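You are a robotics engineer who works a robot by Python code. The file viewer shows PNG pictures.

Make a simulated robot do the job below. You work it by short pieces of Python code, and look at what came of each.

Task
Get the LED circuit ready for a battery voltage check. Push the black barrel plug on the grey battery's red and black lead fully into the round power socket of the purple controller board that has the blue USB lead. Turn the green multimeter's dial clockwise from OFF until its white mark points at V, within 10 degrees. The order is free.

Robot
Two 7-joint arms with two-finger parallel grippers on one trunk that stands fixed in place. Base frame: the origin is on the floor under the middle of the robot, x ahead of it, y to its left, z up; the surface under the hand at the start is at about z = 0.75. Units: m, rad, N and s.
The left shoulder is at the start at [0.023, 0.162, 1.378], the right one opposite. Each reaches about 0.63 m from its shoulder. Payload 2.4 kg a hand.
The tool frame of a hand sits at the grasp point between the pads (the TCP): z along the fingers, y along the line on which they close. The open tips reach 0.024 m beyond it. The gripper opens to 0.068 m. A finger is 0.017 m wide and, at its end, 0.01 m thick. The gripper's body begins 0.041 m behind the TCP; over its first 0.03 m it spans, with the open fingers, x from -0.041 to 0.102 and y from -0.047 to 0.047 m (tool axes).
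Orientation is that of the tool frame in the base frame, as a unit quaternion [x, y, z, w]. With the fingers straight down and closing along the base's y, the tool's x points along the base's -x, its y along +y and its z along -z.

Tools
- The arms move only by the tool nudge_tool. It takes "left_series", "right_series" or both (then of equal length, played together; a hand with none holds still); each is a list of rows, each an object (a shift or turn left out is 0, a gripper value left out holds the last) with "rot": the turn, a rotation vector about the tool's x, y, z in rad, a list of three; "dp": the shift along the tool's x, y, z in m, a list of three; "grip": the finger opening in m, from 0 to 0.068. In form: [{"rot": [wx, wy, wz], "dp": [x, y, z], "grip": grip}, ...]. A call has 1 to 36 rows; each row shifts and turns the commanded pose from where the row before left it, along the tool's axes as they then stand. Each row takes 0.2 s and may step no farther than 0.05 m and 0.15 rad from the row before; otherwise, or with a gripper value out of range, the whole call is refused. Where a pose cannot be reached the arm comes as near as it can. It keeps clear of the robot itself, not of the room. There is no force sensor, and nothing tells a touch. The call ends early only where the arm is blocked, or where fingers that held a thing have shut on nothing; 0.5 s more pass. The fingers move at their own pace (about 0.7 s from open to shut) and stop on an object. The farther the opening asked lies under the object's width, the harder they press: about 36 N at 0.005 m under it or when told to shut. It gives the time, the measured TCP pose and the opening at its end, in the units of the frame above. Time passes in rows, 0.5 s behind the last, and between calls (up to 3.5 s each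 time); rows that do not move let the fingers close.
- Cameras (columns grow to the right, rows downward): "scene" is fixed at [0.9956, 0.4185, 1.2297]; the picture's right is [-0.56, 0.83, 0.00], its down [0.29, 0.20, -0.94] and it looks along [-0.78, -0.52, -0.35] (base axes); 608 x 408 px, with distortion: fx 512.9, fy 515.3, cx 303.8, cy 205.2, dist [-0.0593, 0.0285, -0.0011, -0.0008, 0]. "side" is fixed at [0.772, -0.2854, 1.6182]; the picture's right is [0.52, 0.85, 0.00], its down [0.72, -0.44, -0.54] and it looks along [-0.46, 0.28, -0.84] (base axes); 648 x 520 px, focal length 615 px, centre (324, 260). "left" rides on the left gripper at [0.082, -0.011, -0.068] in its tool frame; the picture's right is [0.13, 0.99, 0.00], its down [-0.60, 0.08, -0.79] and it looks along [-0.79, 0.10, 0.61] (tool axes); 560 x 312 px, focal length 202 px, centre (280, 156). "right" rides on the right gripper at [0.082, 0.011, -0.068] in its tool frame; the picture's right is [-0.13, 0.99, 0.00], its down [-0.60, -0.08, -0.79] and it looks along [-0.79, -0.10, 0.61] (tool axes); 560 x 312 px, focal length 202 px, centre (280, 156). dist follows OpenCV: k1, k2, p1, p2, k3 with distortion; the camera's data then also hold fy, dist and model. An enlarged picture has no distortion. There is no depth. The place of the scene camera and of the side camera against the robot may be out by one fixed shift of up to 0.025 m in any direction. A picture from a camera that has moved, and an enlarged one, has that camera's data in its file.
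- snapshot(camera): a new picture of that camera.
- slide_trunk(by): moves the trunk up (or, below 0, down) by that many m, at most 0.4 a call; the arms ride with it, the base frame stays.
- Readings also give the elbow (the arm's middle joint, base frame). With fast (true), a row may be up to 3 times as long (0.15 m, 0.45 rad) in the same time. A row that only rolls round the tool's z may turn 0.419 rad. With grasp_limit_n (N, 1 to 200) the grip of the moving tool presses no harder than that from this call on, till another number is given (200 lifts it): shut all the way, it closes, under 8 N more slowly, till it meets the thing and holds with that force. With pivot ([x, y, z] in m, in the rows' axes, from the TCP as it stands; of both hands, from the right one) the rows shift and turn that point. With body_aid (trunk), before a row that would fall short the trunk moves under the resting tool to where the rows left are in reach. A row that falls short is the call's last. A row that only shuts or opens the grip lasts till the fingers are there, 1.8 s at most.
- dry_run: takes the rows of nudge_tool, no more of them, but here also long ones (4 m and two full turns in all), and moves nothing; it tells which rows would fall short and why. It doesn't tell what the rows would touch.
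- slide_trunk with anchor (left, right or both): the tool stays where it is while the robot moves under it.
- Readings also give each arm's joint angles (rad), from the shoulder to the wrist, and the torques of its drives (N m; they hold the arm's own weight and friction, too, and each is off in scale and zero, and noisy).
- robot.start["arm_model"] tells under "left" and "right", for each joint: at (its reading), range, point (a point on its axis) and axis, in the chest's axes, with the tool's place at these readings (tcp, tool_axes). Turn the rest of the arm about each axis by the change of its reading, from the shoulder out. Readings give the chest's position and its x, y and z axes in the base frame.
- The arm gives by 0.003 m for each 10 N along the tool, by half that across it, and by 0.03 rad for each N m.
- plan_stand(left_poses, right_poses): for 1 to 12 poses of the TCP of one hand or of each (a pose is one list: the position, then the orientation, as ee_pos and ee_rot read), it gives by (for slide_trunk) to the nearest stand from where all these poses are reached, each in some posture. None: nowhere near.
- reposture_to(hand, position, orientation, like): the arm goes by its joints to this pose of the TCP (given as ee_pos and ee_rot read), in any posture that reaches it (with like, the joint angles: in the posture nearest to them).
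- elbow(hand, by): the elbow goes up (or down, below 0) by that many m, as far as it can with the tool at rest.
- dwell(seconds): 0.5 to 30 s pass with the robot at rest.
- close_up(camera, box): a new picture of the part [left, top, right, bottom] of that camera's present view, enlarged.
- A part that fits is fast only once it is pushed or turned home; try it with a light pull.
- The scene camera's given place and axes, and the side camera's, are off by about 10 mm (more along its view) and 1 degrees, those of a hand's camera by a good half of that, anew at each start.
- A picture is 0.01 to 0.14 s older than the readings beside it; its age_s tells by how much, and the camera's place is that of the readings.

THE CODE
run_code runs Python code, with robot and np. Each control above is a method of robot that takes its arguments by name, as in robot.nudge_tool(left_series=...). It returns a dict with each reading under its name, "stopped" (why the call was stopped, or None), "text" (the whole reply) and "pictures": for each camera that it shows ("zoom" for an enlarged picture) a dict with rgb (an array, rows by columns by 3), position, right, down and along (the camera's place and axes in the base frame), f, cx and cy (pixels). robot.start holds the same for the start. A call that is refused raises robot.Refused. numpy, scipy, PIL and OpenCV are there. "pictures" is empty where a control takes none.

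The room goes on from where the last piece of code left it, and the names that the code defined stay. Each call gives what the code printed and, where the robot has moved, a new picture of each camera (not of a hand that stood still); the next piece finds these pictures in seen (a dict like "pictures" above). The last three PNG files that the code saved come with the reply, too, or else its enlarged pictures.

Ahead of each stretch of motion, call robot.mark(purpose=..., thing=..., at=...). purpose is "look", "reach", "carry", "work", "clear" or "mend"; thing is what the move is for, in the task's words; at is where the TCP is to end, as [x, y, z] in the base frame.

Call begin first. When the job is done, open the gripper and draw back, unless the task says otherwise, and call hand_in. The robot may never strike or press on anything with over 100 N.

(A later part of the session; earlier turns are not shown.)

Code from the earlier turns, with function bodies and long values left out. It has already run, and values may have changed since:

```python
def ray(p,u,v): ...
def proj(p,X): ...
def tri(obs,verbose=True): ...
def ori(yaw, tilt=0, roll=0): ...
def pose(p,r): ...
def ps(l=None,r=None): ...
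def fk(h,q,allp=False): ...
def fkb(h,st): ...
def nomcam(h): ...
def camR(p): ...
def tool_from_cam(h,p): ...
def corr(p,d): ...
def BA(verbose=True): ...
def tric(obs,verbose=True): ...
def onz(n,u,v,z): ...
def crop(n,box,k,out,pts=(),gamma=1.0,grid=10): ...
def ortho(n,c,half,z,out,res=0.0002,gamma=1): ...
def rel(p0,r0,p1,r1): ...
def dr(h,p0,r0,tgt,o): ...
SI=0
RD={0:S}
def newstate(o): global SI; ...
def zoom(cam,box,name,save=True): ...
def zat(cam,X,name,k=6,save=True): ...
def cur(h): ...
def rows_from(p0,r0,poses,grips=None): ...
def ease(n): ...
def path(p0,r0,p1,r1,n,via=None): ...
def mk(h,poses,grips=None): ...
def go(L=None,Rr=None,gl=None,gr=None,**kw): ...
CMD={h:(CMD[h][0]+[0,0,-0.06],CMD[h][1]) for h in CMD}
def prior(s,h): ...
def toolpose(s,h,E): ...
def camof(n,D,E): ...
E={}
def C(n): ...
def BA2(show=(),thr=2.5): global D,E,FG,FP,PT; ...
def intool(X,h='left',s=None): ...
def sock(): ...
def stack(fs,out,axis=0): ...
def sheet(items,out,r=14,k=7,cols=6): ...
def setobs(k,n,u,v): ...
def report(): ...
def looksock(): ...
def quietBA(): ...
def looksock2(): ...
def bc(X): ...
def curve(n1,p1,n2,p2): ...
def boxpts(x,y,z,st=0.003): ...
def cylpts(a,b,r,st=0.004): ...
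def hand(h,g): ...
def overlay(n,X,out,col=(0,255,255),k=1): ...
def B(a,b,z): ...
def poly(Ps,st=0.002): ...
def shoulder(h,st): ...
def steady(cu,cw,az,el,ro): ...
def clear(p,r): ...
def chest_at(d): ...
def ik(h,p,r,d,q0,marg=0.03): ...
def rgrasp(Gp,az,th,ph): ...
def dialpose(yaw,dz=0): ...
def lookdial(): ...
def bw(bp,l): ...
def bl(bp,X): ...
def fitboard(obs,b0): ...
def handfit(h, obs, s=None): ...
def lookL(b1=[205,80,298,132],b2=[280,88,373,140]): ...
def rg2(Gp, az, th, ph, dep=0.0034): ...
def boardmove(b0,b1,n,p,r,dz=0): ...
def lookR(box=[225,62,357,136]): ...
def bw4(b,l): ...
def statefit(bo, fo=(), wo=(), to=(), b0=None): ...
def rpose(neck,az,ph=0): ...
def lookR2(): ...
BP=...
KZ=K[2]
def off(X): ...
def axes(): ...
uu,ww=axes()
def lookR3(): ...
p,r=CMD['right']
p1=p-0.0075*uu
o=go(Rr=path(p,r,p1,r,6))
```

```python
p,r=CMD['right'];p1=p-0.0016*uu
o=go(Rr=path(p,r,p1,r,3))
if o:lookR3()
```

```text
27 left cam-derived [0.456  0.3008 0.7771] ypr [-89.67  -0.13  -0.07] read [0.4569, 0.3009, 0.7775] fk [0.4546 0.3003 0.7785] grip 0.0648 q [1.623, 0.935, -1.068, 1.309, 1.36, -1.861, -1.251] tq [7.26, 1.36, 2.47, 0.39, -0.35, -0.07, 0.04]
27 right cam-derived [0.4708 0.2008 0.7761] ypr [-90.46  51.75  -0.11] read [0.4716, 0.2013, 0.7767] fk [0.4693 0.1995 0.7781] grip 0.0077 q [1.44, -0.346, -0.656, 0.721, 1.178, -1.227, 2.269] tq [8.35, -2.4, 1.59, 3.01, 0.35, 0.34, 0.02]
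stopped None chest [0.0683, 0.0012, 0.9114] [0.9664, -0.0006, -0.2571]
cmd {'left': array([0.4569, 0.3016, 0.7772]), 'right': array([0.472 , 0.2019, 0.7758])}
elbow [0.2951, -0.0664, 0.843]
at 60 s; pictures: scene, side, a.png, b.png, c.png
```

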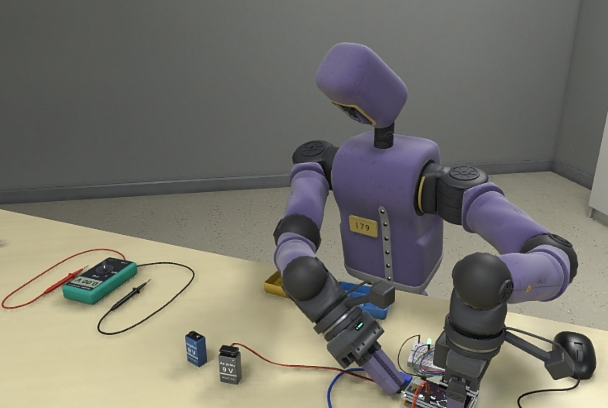

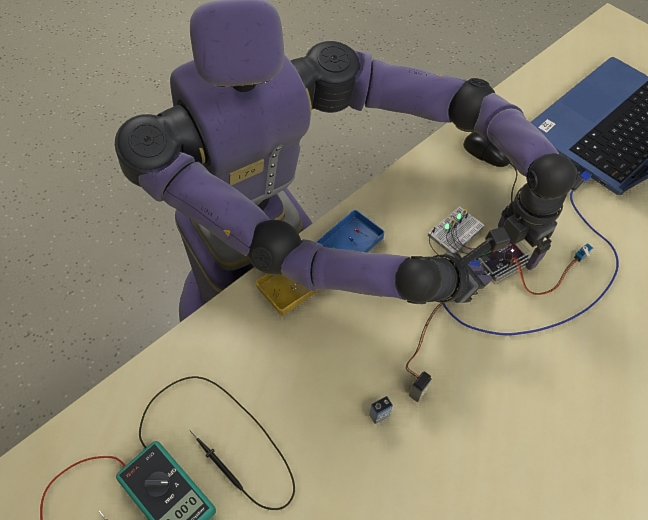

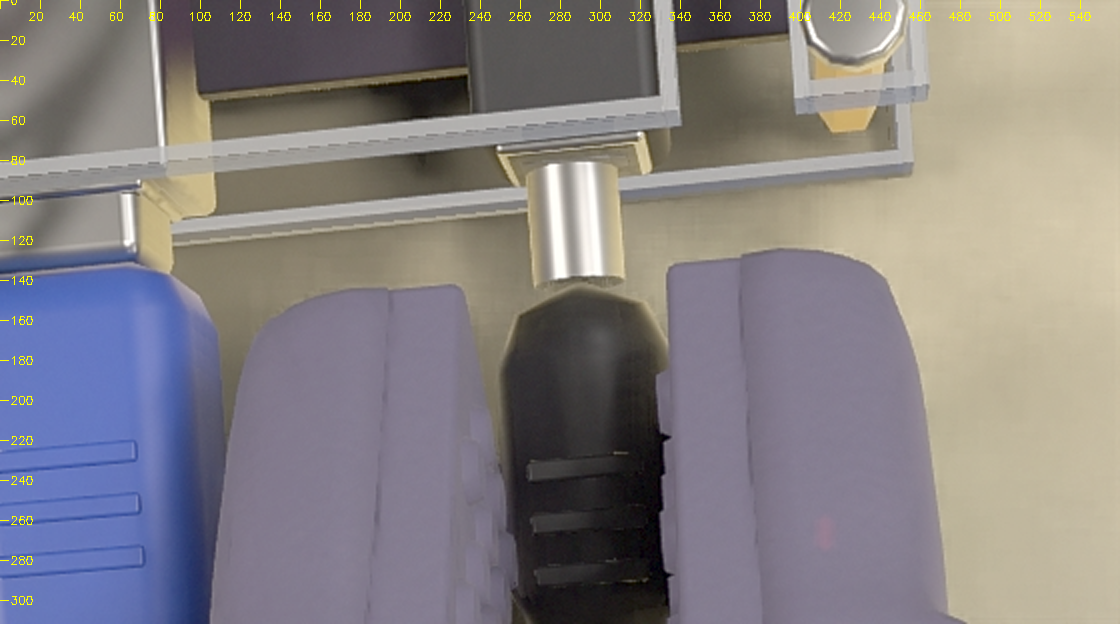

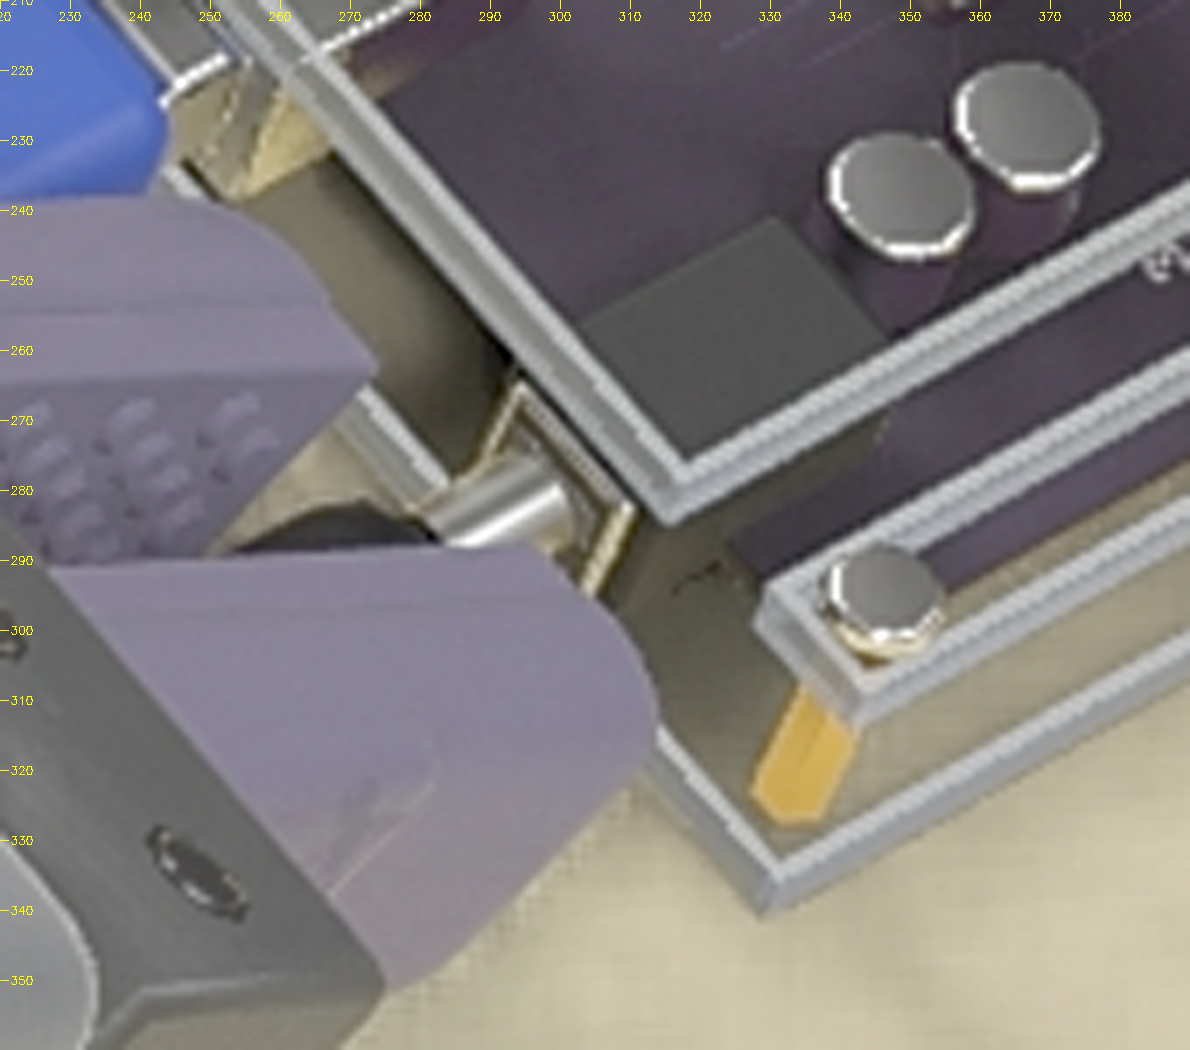

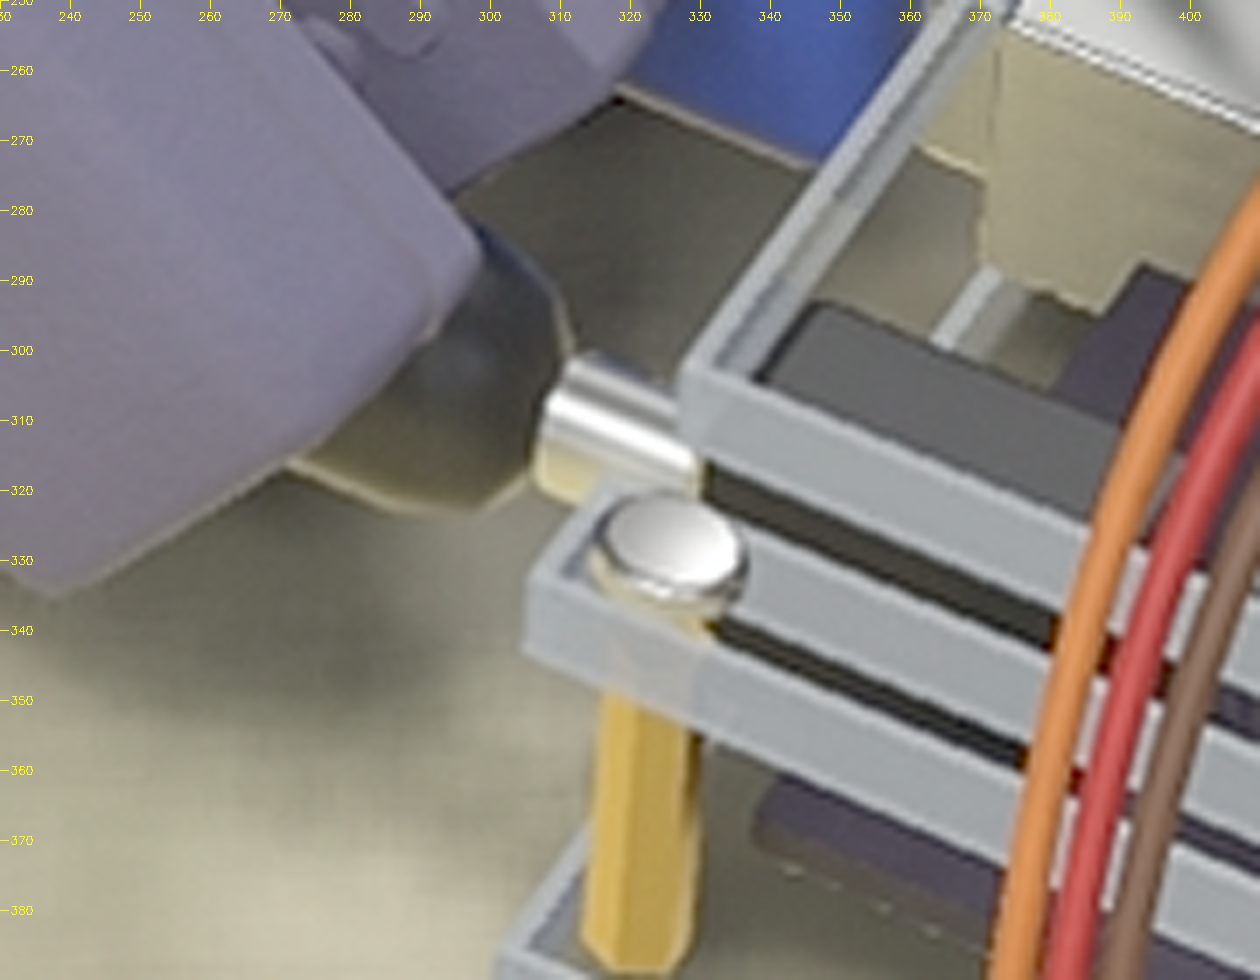

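```python
p,r=CMD['right'];p1=p-0.0105*uu
robot.mark(purpose='mend',thing='black barrel plug',at=[float(x) for x in p1+[0.001,-0.001,0.0007]])
o=go(Rr=path(p,r,p1,r,5))
if o:lookR2()
```

```text
28 left cam-derived [0.4561 0.301  0.7771] ypr [-89.59  -0.12  -0.07] read [0.4569, 0.3011, 0.7775] fk [0.4547 0.3006 0.7783] grip 0.0648 q [1.623, 0.935, -1.068, 1.309, 1.36, -1.861, -1.25] tq [6.95, 0.79, 2.59, 0.79, -0.08, 0.09, -0.04]
28 right cam-derived [0.4732 0.1903 0.7773] ypr [-90.48  51.71  -0.12] read [0.4735, 0.1924, 0.7774] fk [0.4717 0.1903 0.7782] grip 0.0077 q [1.421, -0.312, -0.653, 0.775, 1.176, -1.25, 2.279] tq [8.24, -1.6, 2.1, 3.67, 0.44, 0.33, 0.0]
stopped None chest [0.0685, 0.0015, 0.9114] [0.9664, -0.0005, -0.2572]
cmd {'left': array([0.4569, 0.3016, 0.7772]), 'right': array([0.4718, 0.1914, 0.7758])}
elbow [0.2957, -0.073, 0.8362]
at 61 s; pictures: scene, right, side, a.png, b.png, c.png
```

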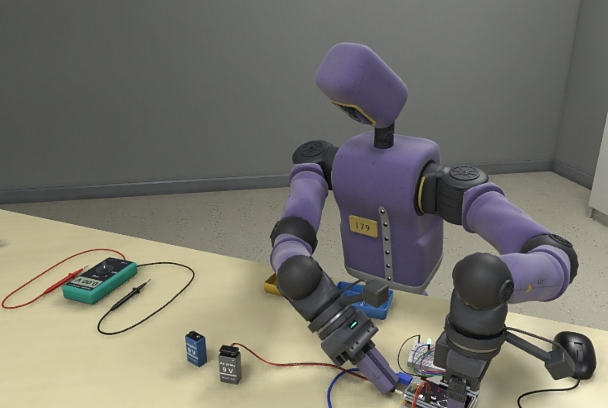

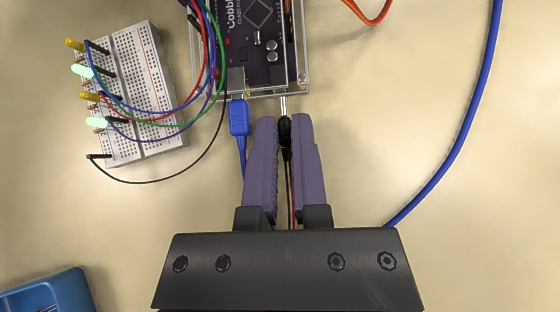

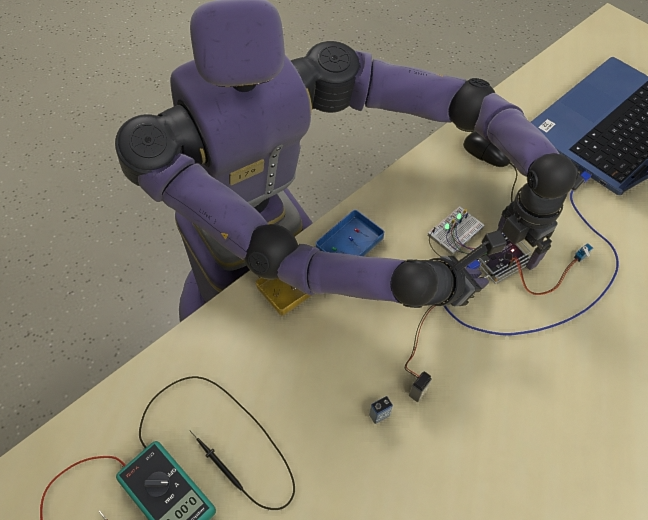

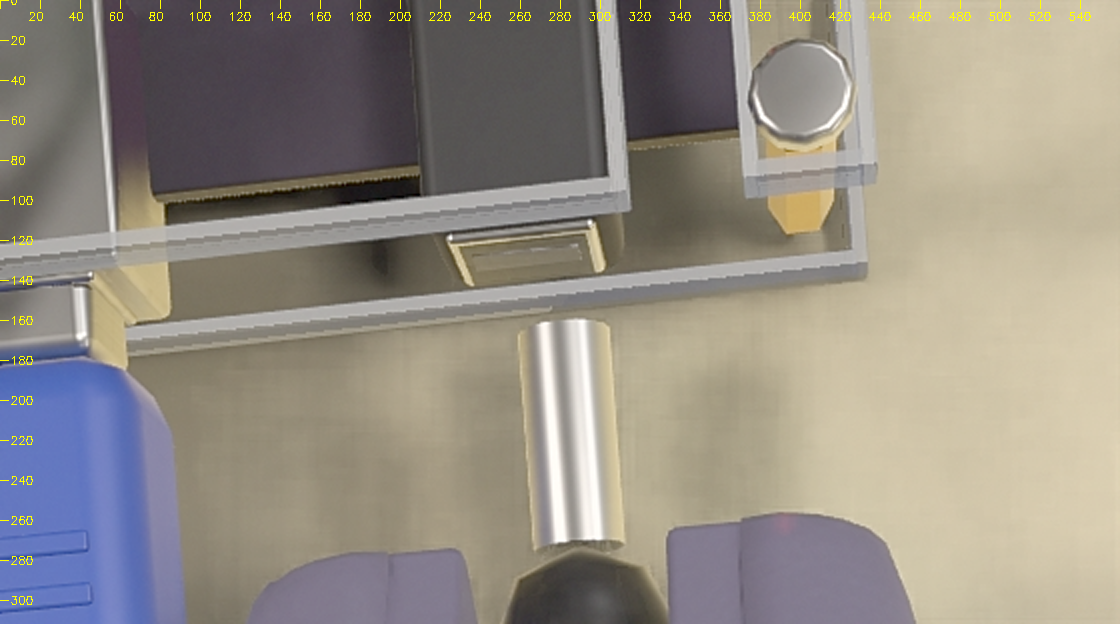

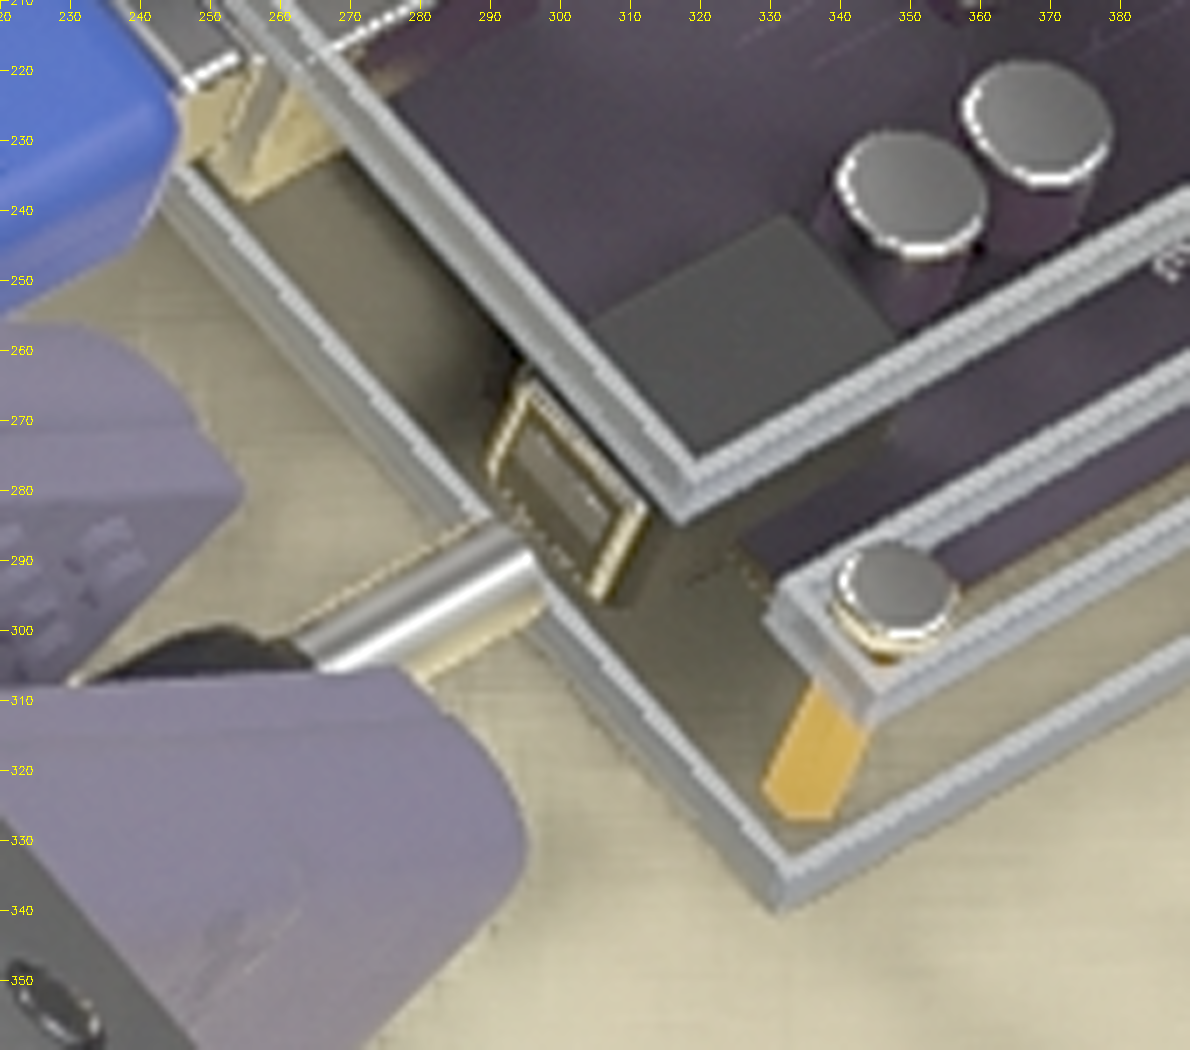

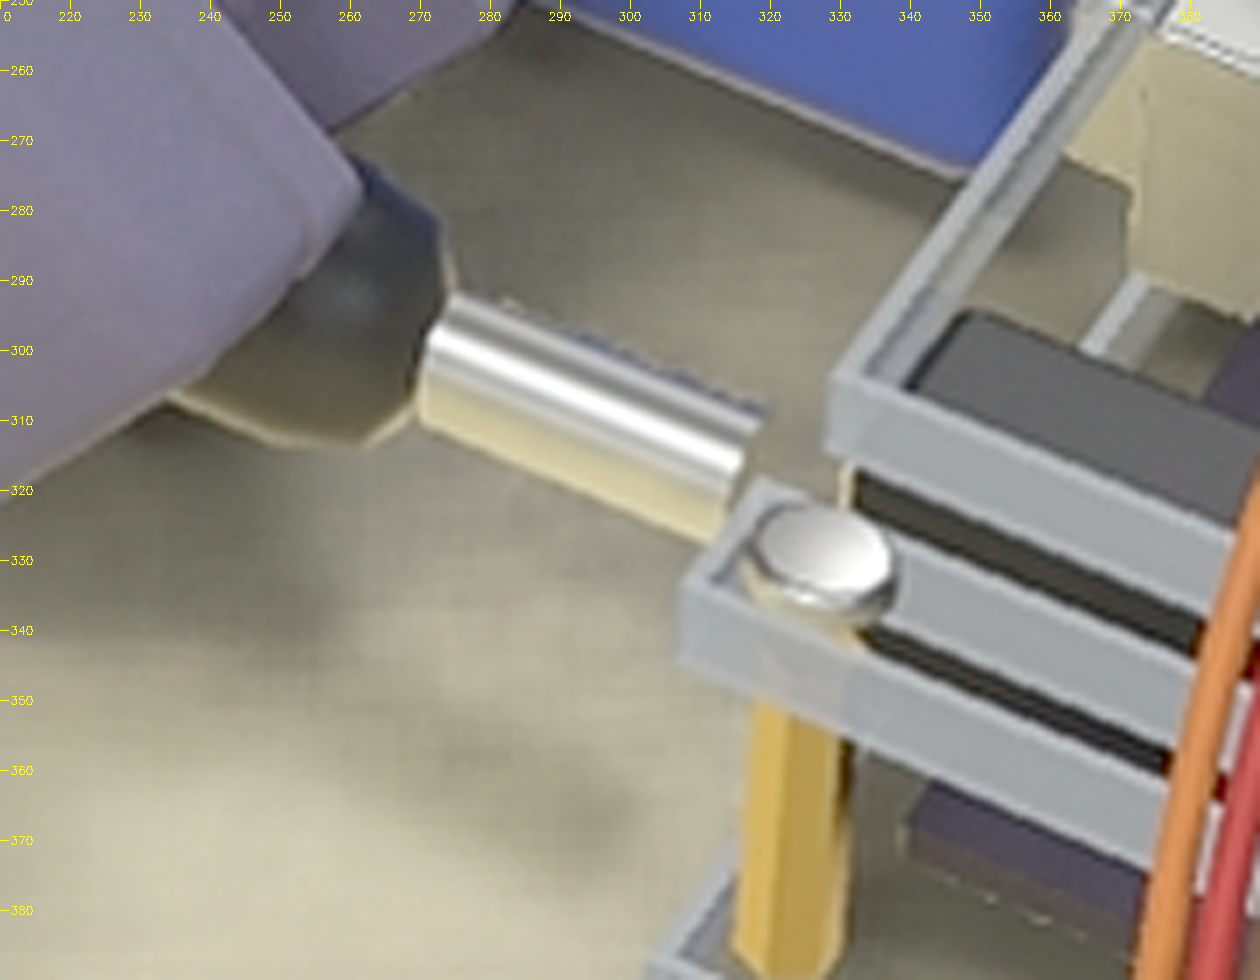

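```python
BP=statefit([('scrD','s_b28',348,294.2),('cap1','s_b28',350.3,237.5),('cap2','s_b28',368.2,227.4),('kTL','s_b28',295.7,265.5),('kTR','s_b28',311,283),('kBR','s_b28',305.3,295),('kBL','s_b28',290.3,277.7),('lid','s_b28',319.5,279),
 ('scrD','c_k28',328,329.5),('lid','c_k28',328.6,303.5),('st1','c_k28',318.7,318),('st2','c_k28',307,334.5),
 ('scrD','r_p28',401,45.5),('lid','r_p28',314,96),('st1','r_p28',371.5,89),('st2','r_p28',438.5,81),('kTL','r_p28',225.5,119),('kTR','r_p28',295.5,111),('kBR','r_p28',299.5,135.5),('kBL','r_p28',234.5,143)],
 [(1,1,'c_k28',262.5,277),(1,-1,'s_b28',255,280),(1,-1,'r_p28',230.5,274),(1,1,'r_p28',333.5,264)],b0=BP)
tp=tric([('r_p28',281.8,164),('s_b28',293.8,291),('c_k28',317,318.3)]);nk2=tric([('r_p28',289.5,272.5),('c_k28',273,301.3)])
P,A=toolpose(SI,'right',E);RT,RN=A.T@(tp-P),A.T@(nk2-P);print(RT,RN)
ot=off(tp);print('tip',ot,'neck',off(nk2))
uu,ww=axes();p,r=CMD['right']
side=-0.55*ot[1]/1000;up=-0.5*ot[2]/1000
p1=p+0.0055*uu+side*ww+[0,0,up]
robot.mark(purpose='work',thing='black barrel plug into the round power socket',at=[float(x) for x in P+0.0115*uu+side*ww])
o=go(Rr=path(p,r,p1,r,5,via=[p+0.001*uu+side*ww+[0,0,up]]))
if o:lookR2()
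```

```text
board [ 0.4726  0.2314 89.3876 -0.0001] hand [0.4739 0.192  0.7759] minus cmd [0.002  0.0006 0.    ] 
res [-0.4 -0.3  0.  -0.1 -0.1 -0.1 -0.  -0.1  0.  -0.4  0.2 -0.1  0.  -0.  -0.4 -0.2 -0.6 -0.4  0.1  0.7 -0.3  0.3  0.3 -0.8 -0.8  0.7 -1.6 -1.2  0.2
  0.4 -0.1 -0.3  0.7  1.9 -0.   1.5  1.3 -1.9  1.1 -1.6 -0.2  0.7  1.1  0.6  1.6  0.5  0.8  0.9]
[0.4742 0.2276 0.759 ] [0.2, 0.1, 0.1]
[0.474  0.2171 0.7585] [0.2, 0.2]
[0.0088 0.0001 0.0384] [ 0.0019 -0.      0.0305]
tip [-3.76  1.59 -0.19] neck [-14.28   1.53  -0.66]
29 left cam-derived [0.4561 0.301  0.7771] ypr [-89.58  -0.12  -0.07] read [0.4569, 0.3011, 0.7775] fk [0.4549 0.301  0.7783] grip 0.0648 q [1.623, 0.935, -1.068, 1.309, 1.358, -1.861, -1.25] tq [7.06, 0.68, 2.62, 0.87, -0.04, 0.06, -0.03]
29 right cam-derived [0.4735 0.1966 0.7782] ypr [-90.55  51.77  -0.12] read [0.4734, 0.1965, 0.7766] fk [0.4708 0.1941 0.7788] grip 0.0077 q [1.429, -0.326, -0.651, 0.754, 1.176, -1.243, 2.278] tq [8.35, -2.08, 1.98, 3.62, 0.36, 0.42, 0.03]
stopped None chest [0.0685, 0.0016, 0.9114] [0.9664, -0.0006, -0.2572]
cmd {'left': array([0.4569, 0.3016, 0.7772]), 'right': array([0.471 , 0.1969, 0.7759])}
elbow [0.2961, -0.0701, 0.8424]
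at 63 s; pictures: scene, right, side, a.png, b.png, c.png
```

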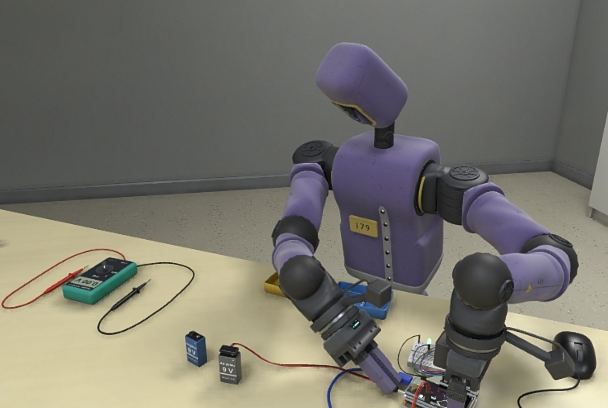

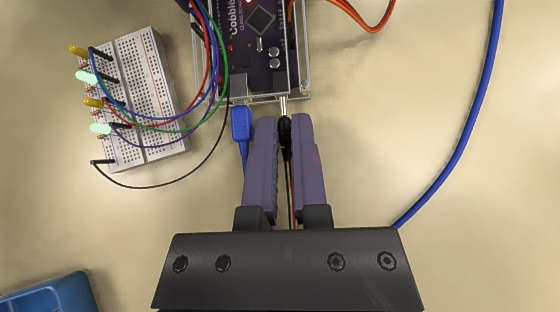

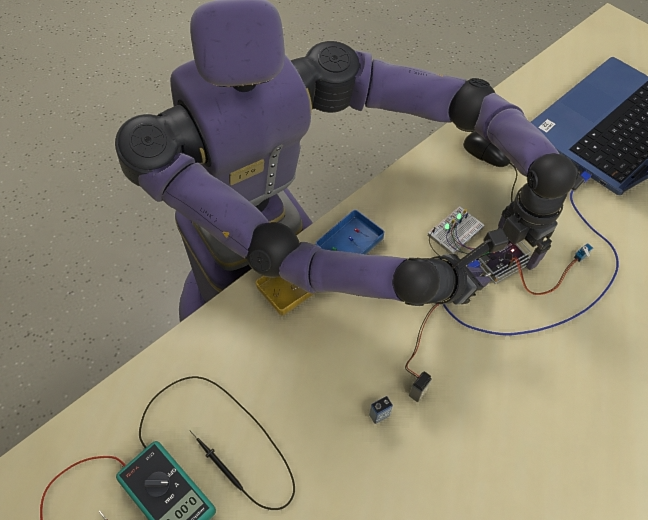

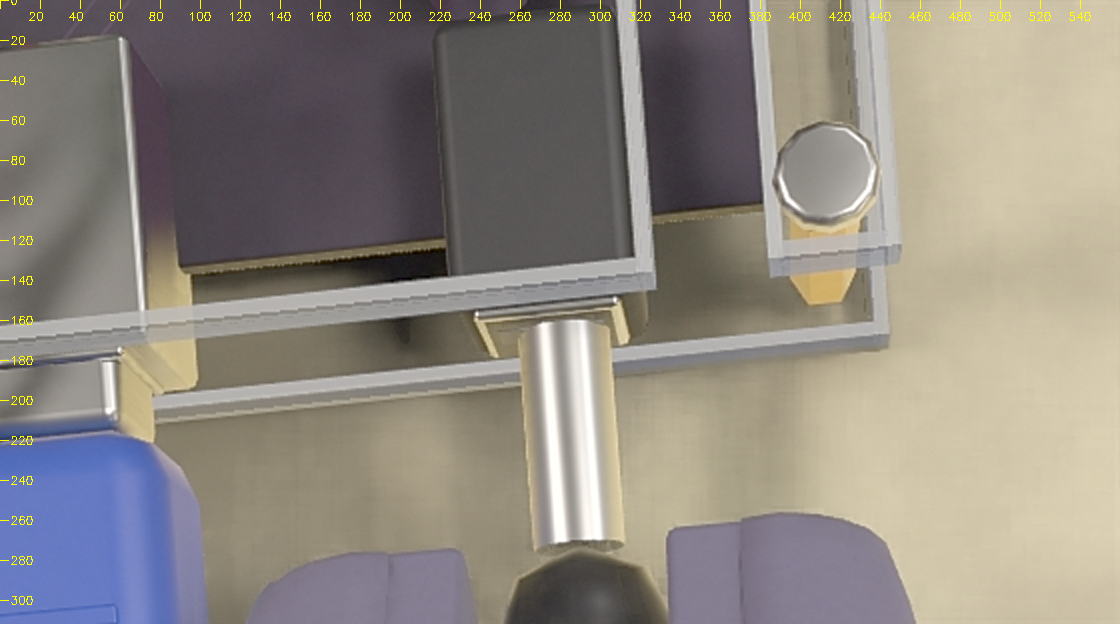

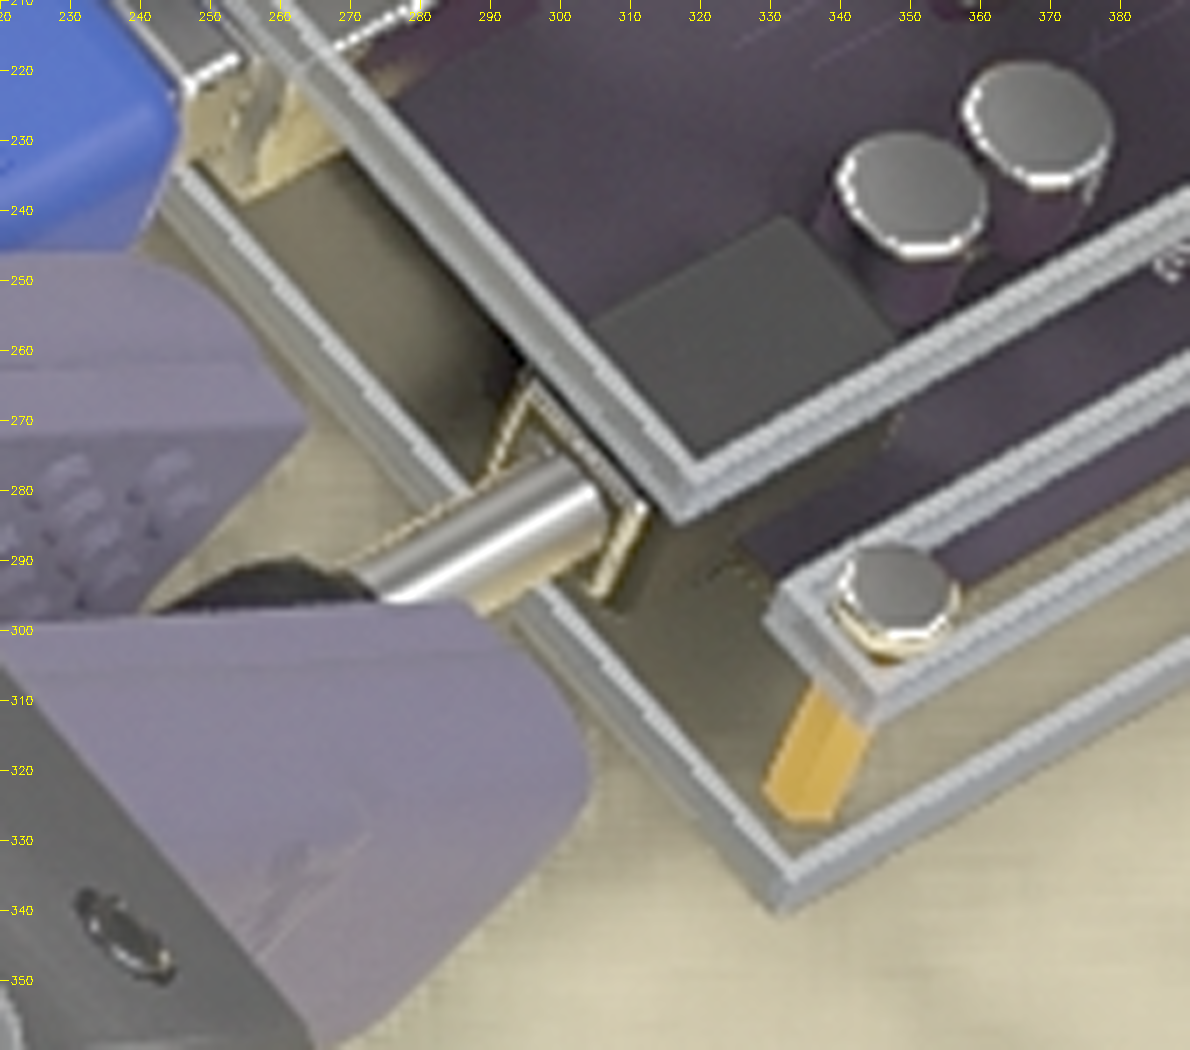

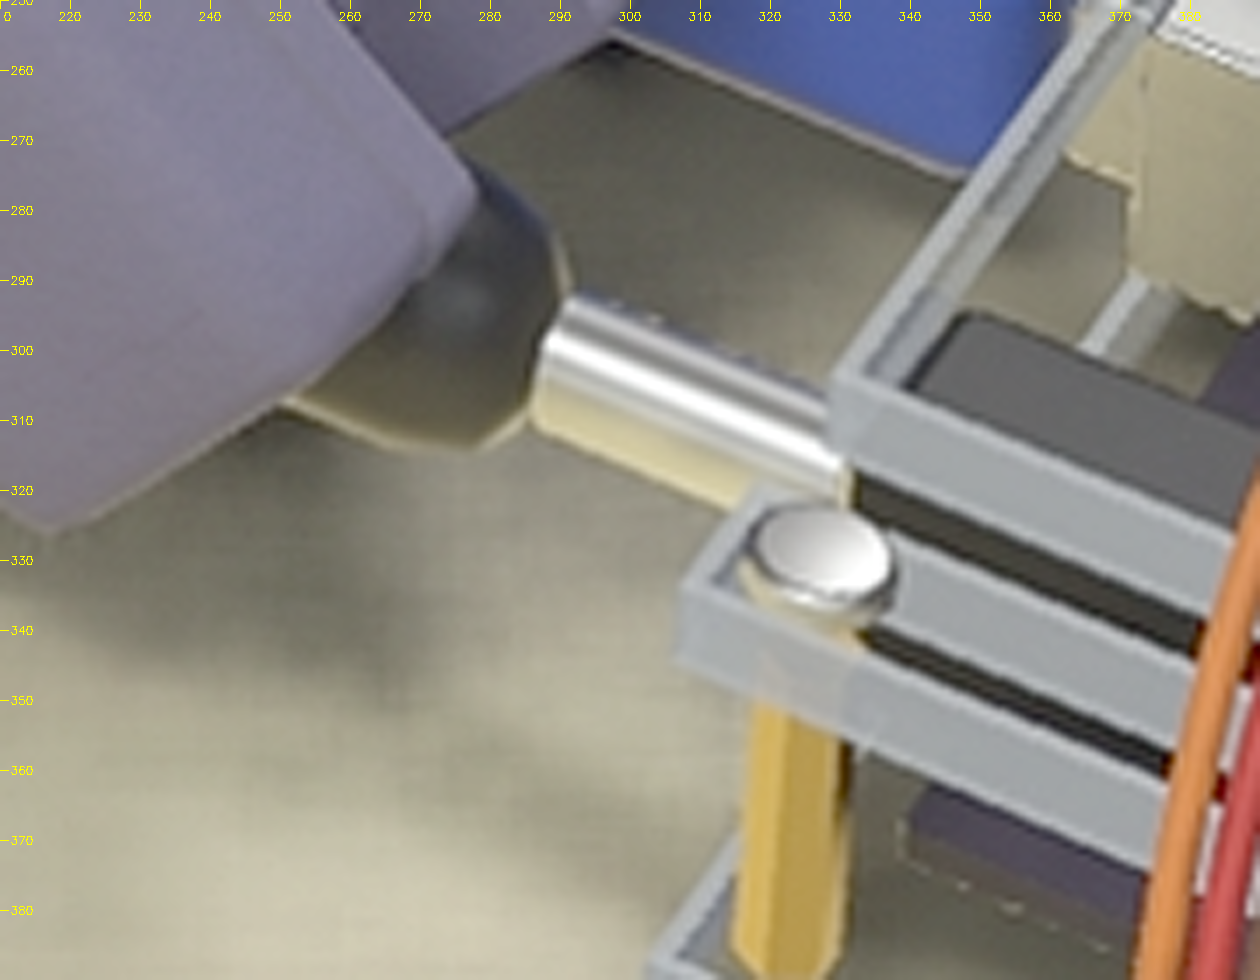

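```python
p,r=CMD['right'];c=-0.0003*ww+[0,0,-0.0003];p1=p+0.0125*uu+c
Rp=path(p,r,p1,r,10,via=[p+0.003*uu+c])
pl,rl=CMD['left'];Lp=[(pl,rl)]*5+path(pl,rl,pl-0.0045*uu,rl,5)
o=go(L=Lp,Rr=Rp)
if o:lookR3()
```

```text
30 left cam-derived [0.4561 0.3004 0.7768] ypr [-88.99   0.14  -0.03] read [0.4568, 0.3029, 0.7762] fk [0.4543 0.3005 0.7792] grip 0.0648 q [1.623, 0.935, -1.066, 1.316, 1.354, -1.864, -1.236] tq [6.98, -6.53, 2.81, 3.39, 2.48, 0.83, -0.18]
30 right cam-derived [0.4734 0.2034 0.7778] ypr [-90.36  51.21  -0.17] read [0.4723, 0.2041, 0.7771] fk [0.4703 0.2018 0.7789] grip 0.0077 q [1.464, -0.365, -0.646, 0.672, 1.176, -1.227, 2.25] tq [8.21, -7.34, 1.86, 4.98, 1.52, 1.71, 0.09]
stopped None chest [0.0681, 0.0017, 0.9114] [0.9665, -0.0006, -0.2568]
cmd {'left': array([0.4568, 0.2971, 0.7772]), 'right': array([0.4709, 0.2094, 0.7756])}
elbow [0.2922, -0.062, 0.8501]
at 65 s; pictures: scene, right, side, a.png, b.png, c.png
```

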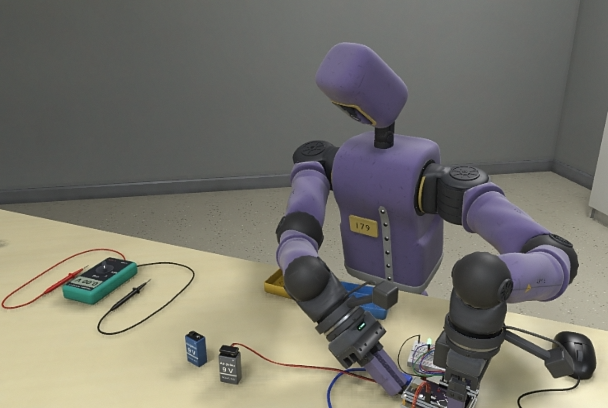

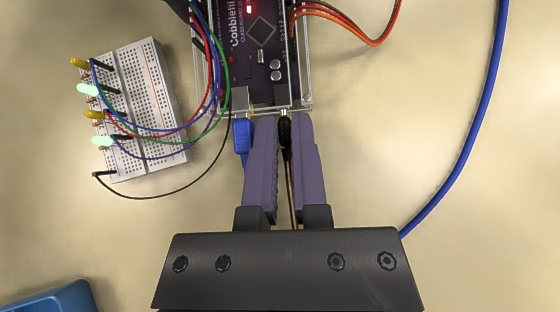

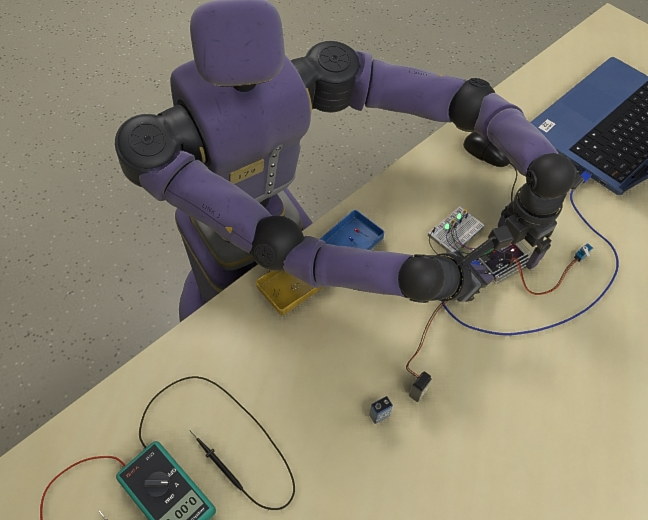

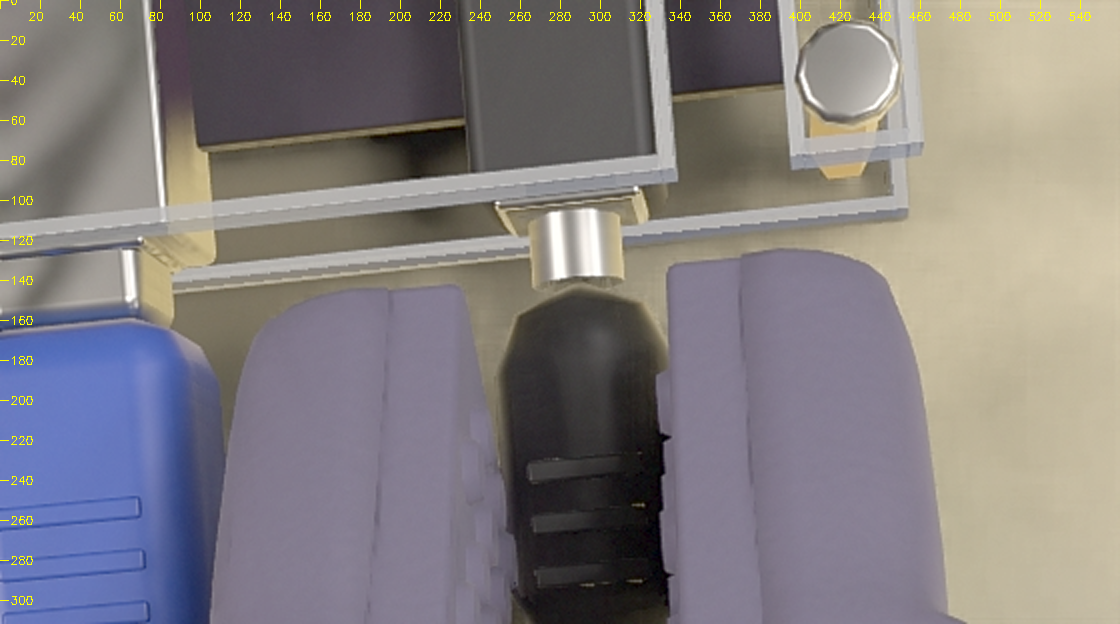

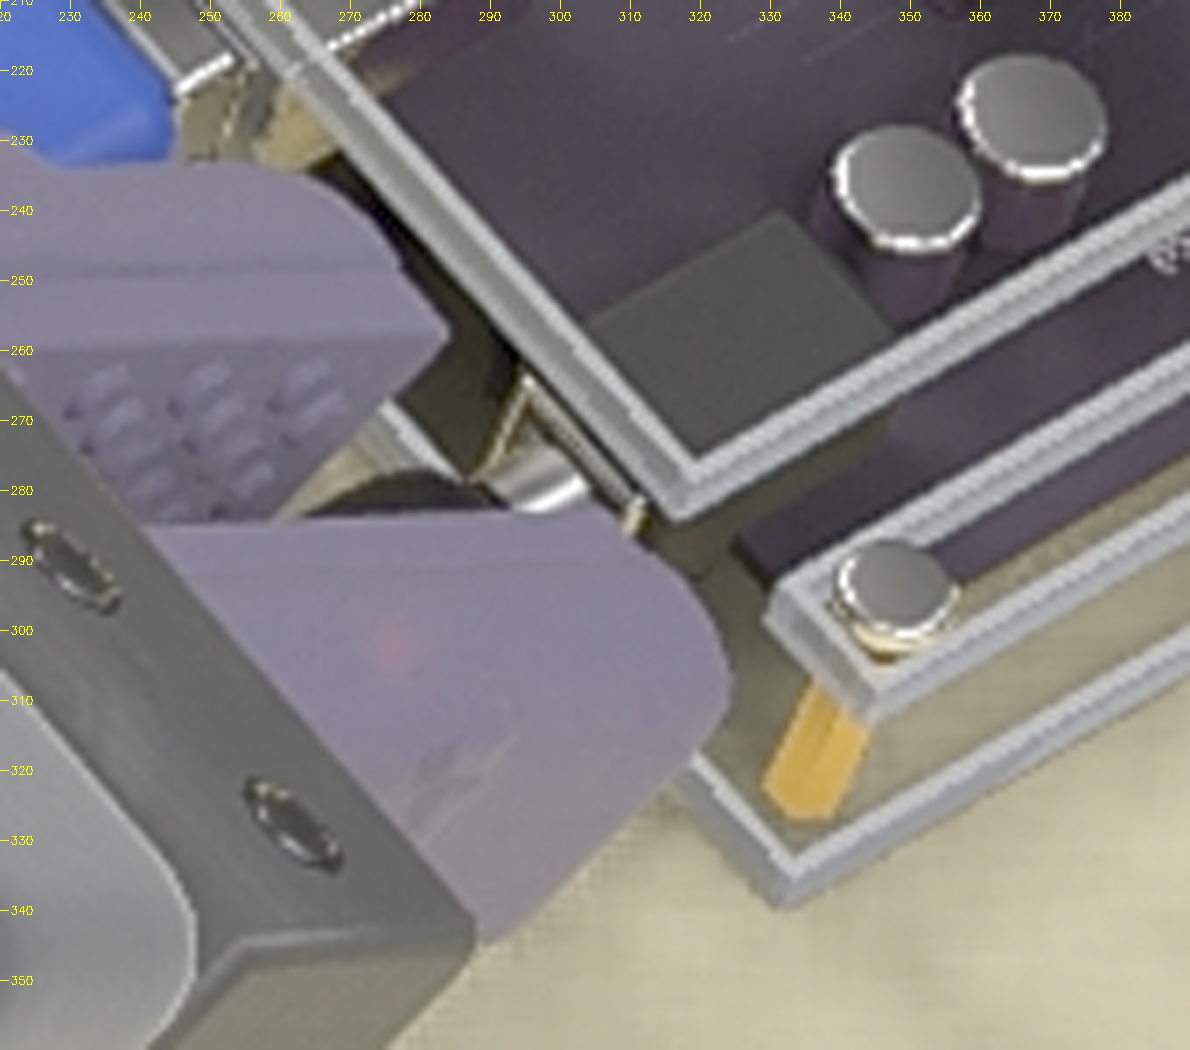

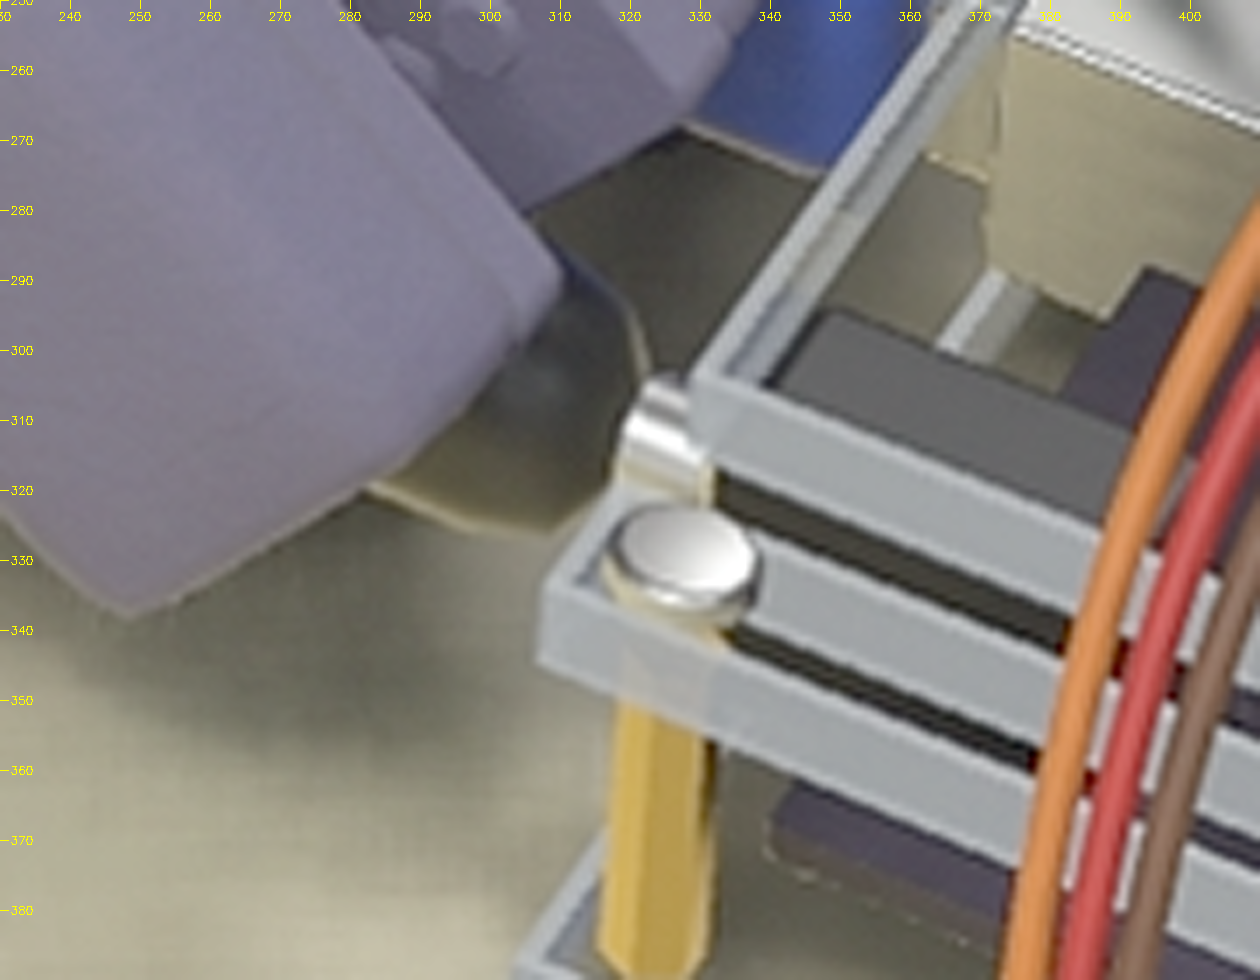

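```python
def force(h,s,base,X):
    st=RD[s];Cm=np.array(st['chest axes']).T;q=np.array(st[h+'_joint angles']);P0_,A0_=fk(h,q)
    loc=A0_.T@(Cm.T@(np.array(X)-st['chest position'])-P0_);J=[]
    for i in range(7):
        d=np.zeros(7);d[i]=1e-5;P1,A1_=fk(h,q+d);J.append(Cm@((P1+A1_@loc)-(P0_+A0_@loc))/1e-5)
    W=1/np.array([.5,.5,.2,.25,.06,.08,.04]);dt=np.array(st[h+'_joint torques'])-base
    return np.linalg.lstsq(np.array(J)*W[:,None],dt*W,rcond=None)[0].round(1)
bL=np.mean([RD[s]['left_joint torques'] for s in (20,21,22,23)],0);bR=np.mean([RD[s]['right_joint torques'] for s in (22,23,28,29)],0)
KX=bw(BP,[0,0,KZ])
for s in range(22,31):print(s,'L exerts',force('left',s,bL,KX),'R exerts',force('right',s,bR,KX))
p,r=CMD['right'];pl,rl=CMD['left']
o=go(L=path(pl,rl,pl+0.003*uu,rl,4),Rr=path(p,r,p-0.0035*uu+0.0003*ww,r,4))
print(SI,'L exerts',force('left',SI,bL,KX),'R exerts',force('right',SI,bR,KX))
if o:lookR3()
```

```text
22 L exerts [-0.2  0.3 -0. ] R exerts [0.4 0.2 0. ]
23 L exerts [ 0.2 -0.3 -0.1] R exerts [ 0.3  0.8 -0.3]
24 L exerts [-1.9 -6.5 -1.6] R exerts [ 1.1  7.4 -3.5]
25 L exerts [ -2.4 -11.1  -2.8] R exerts [ 3.3 15.3 -5.3]
26 L exerts [-0.  -1.5 -2.2] R exerts [-1.2 -1.3  0.5]
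27 L exerts [ 0.4  1.4 -2. ] R exerts [-0.2  1.3 -1.7]
28 L exerts [ 0.4 -0.3 -2. ] R exerts [-0.6 -1.1  0.5]
29 L exerts [ 0.3 -0.4 -1.9] R exerts [-0.   0.1 -0.2]
30 L exerts [  0.9 -15.5  -3.5] R exerts [ 1.4 15.2 -1.1]
31 left cam-derived [0.4554 0.3012 0.7773] ypr [-89.37   0.21  -0.15] read [0.4573, 0.3029, 0.7763] fk [0.4545 0.301  0.7786] grip 0.0648 q [1.623, 0.935, -1.068, 1.312, 1.353, -1.864, -1.244] tq [7.82, -1.15, 3.04, 1.61, 0.77, 0.35, -0.11]
31 right cam-derived [0.4728 0.2021 0.7779] ypr [-90.53  51.49  -0.13] read [0.4722, 0.204, 0.777] fk [0.4704 0.2017 0.7791] grip 0.0077 q [1.456, -0.361, -0.648, 0.688, 1.173, -1.223, 2.257] tq [7.17, -4.43, 1.26, 3.39, 0.61, 0.8, 0.03]
stopped None chest [0.0683, 0.0013, 0.9114] [0.9664, -0.0007, -0.2571]
cmd {'left': array([0.4569, 0.3001, 0.7772]), 'right': array([0.4711, 0.2059, 0.7756])}
31 L exerts [ 0.3 -4.7 -0.7] R exerts [ 0.8  8.1 -3.8]
elbow [0.2931, -0.0624, 0.8503]
at 66 s; pictures: scene, side, a.png, b.png, c.png
```

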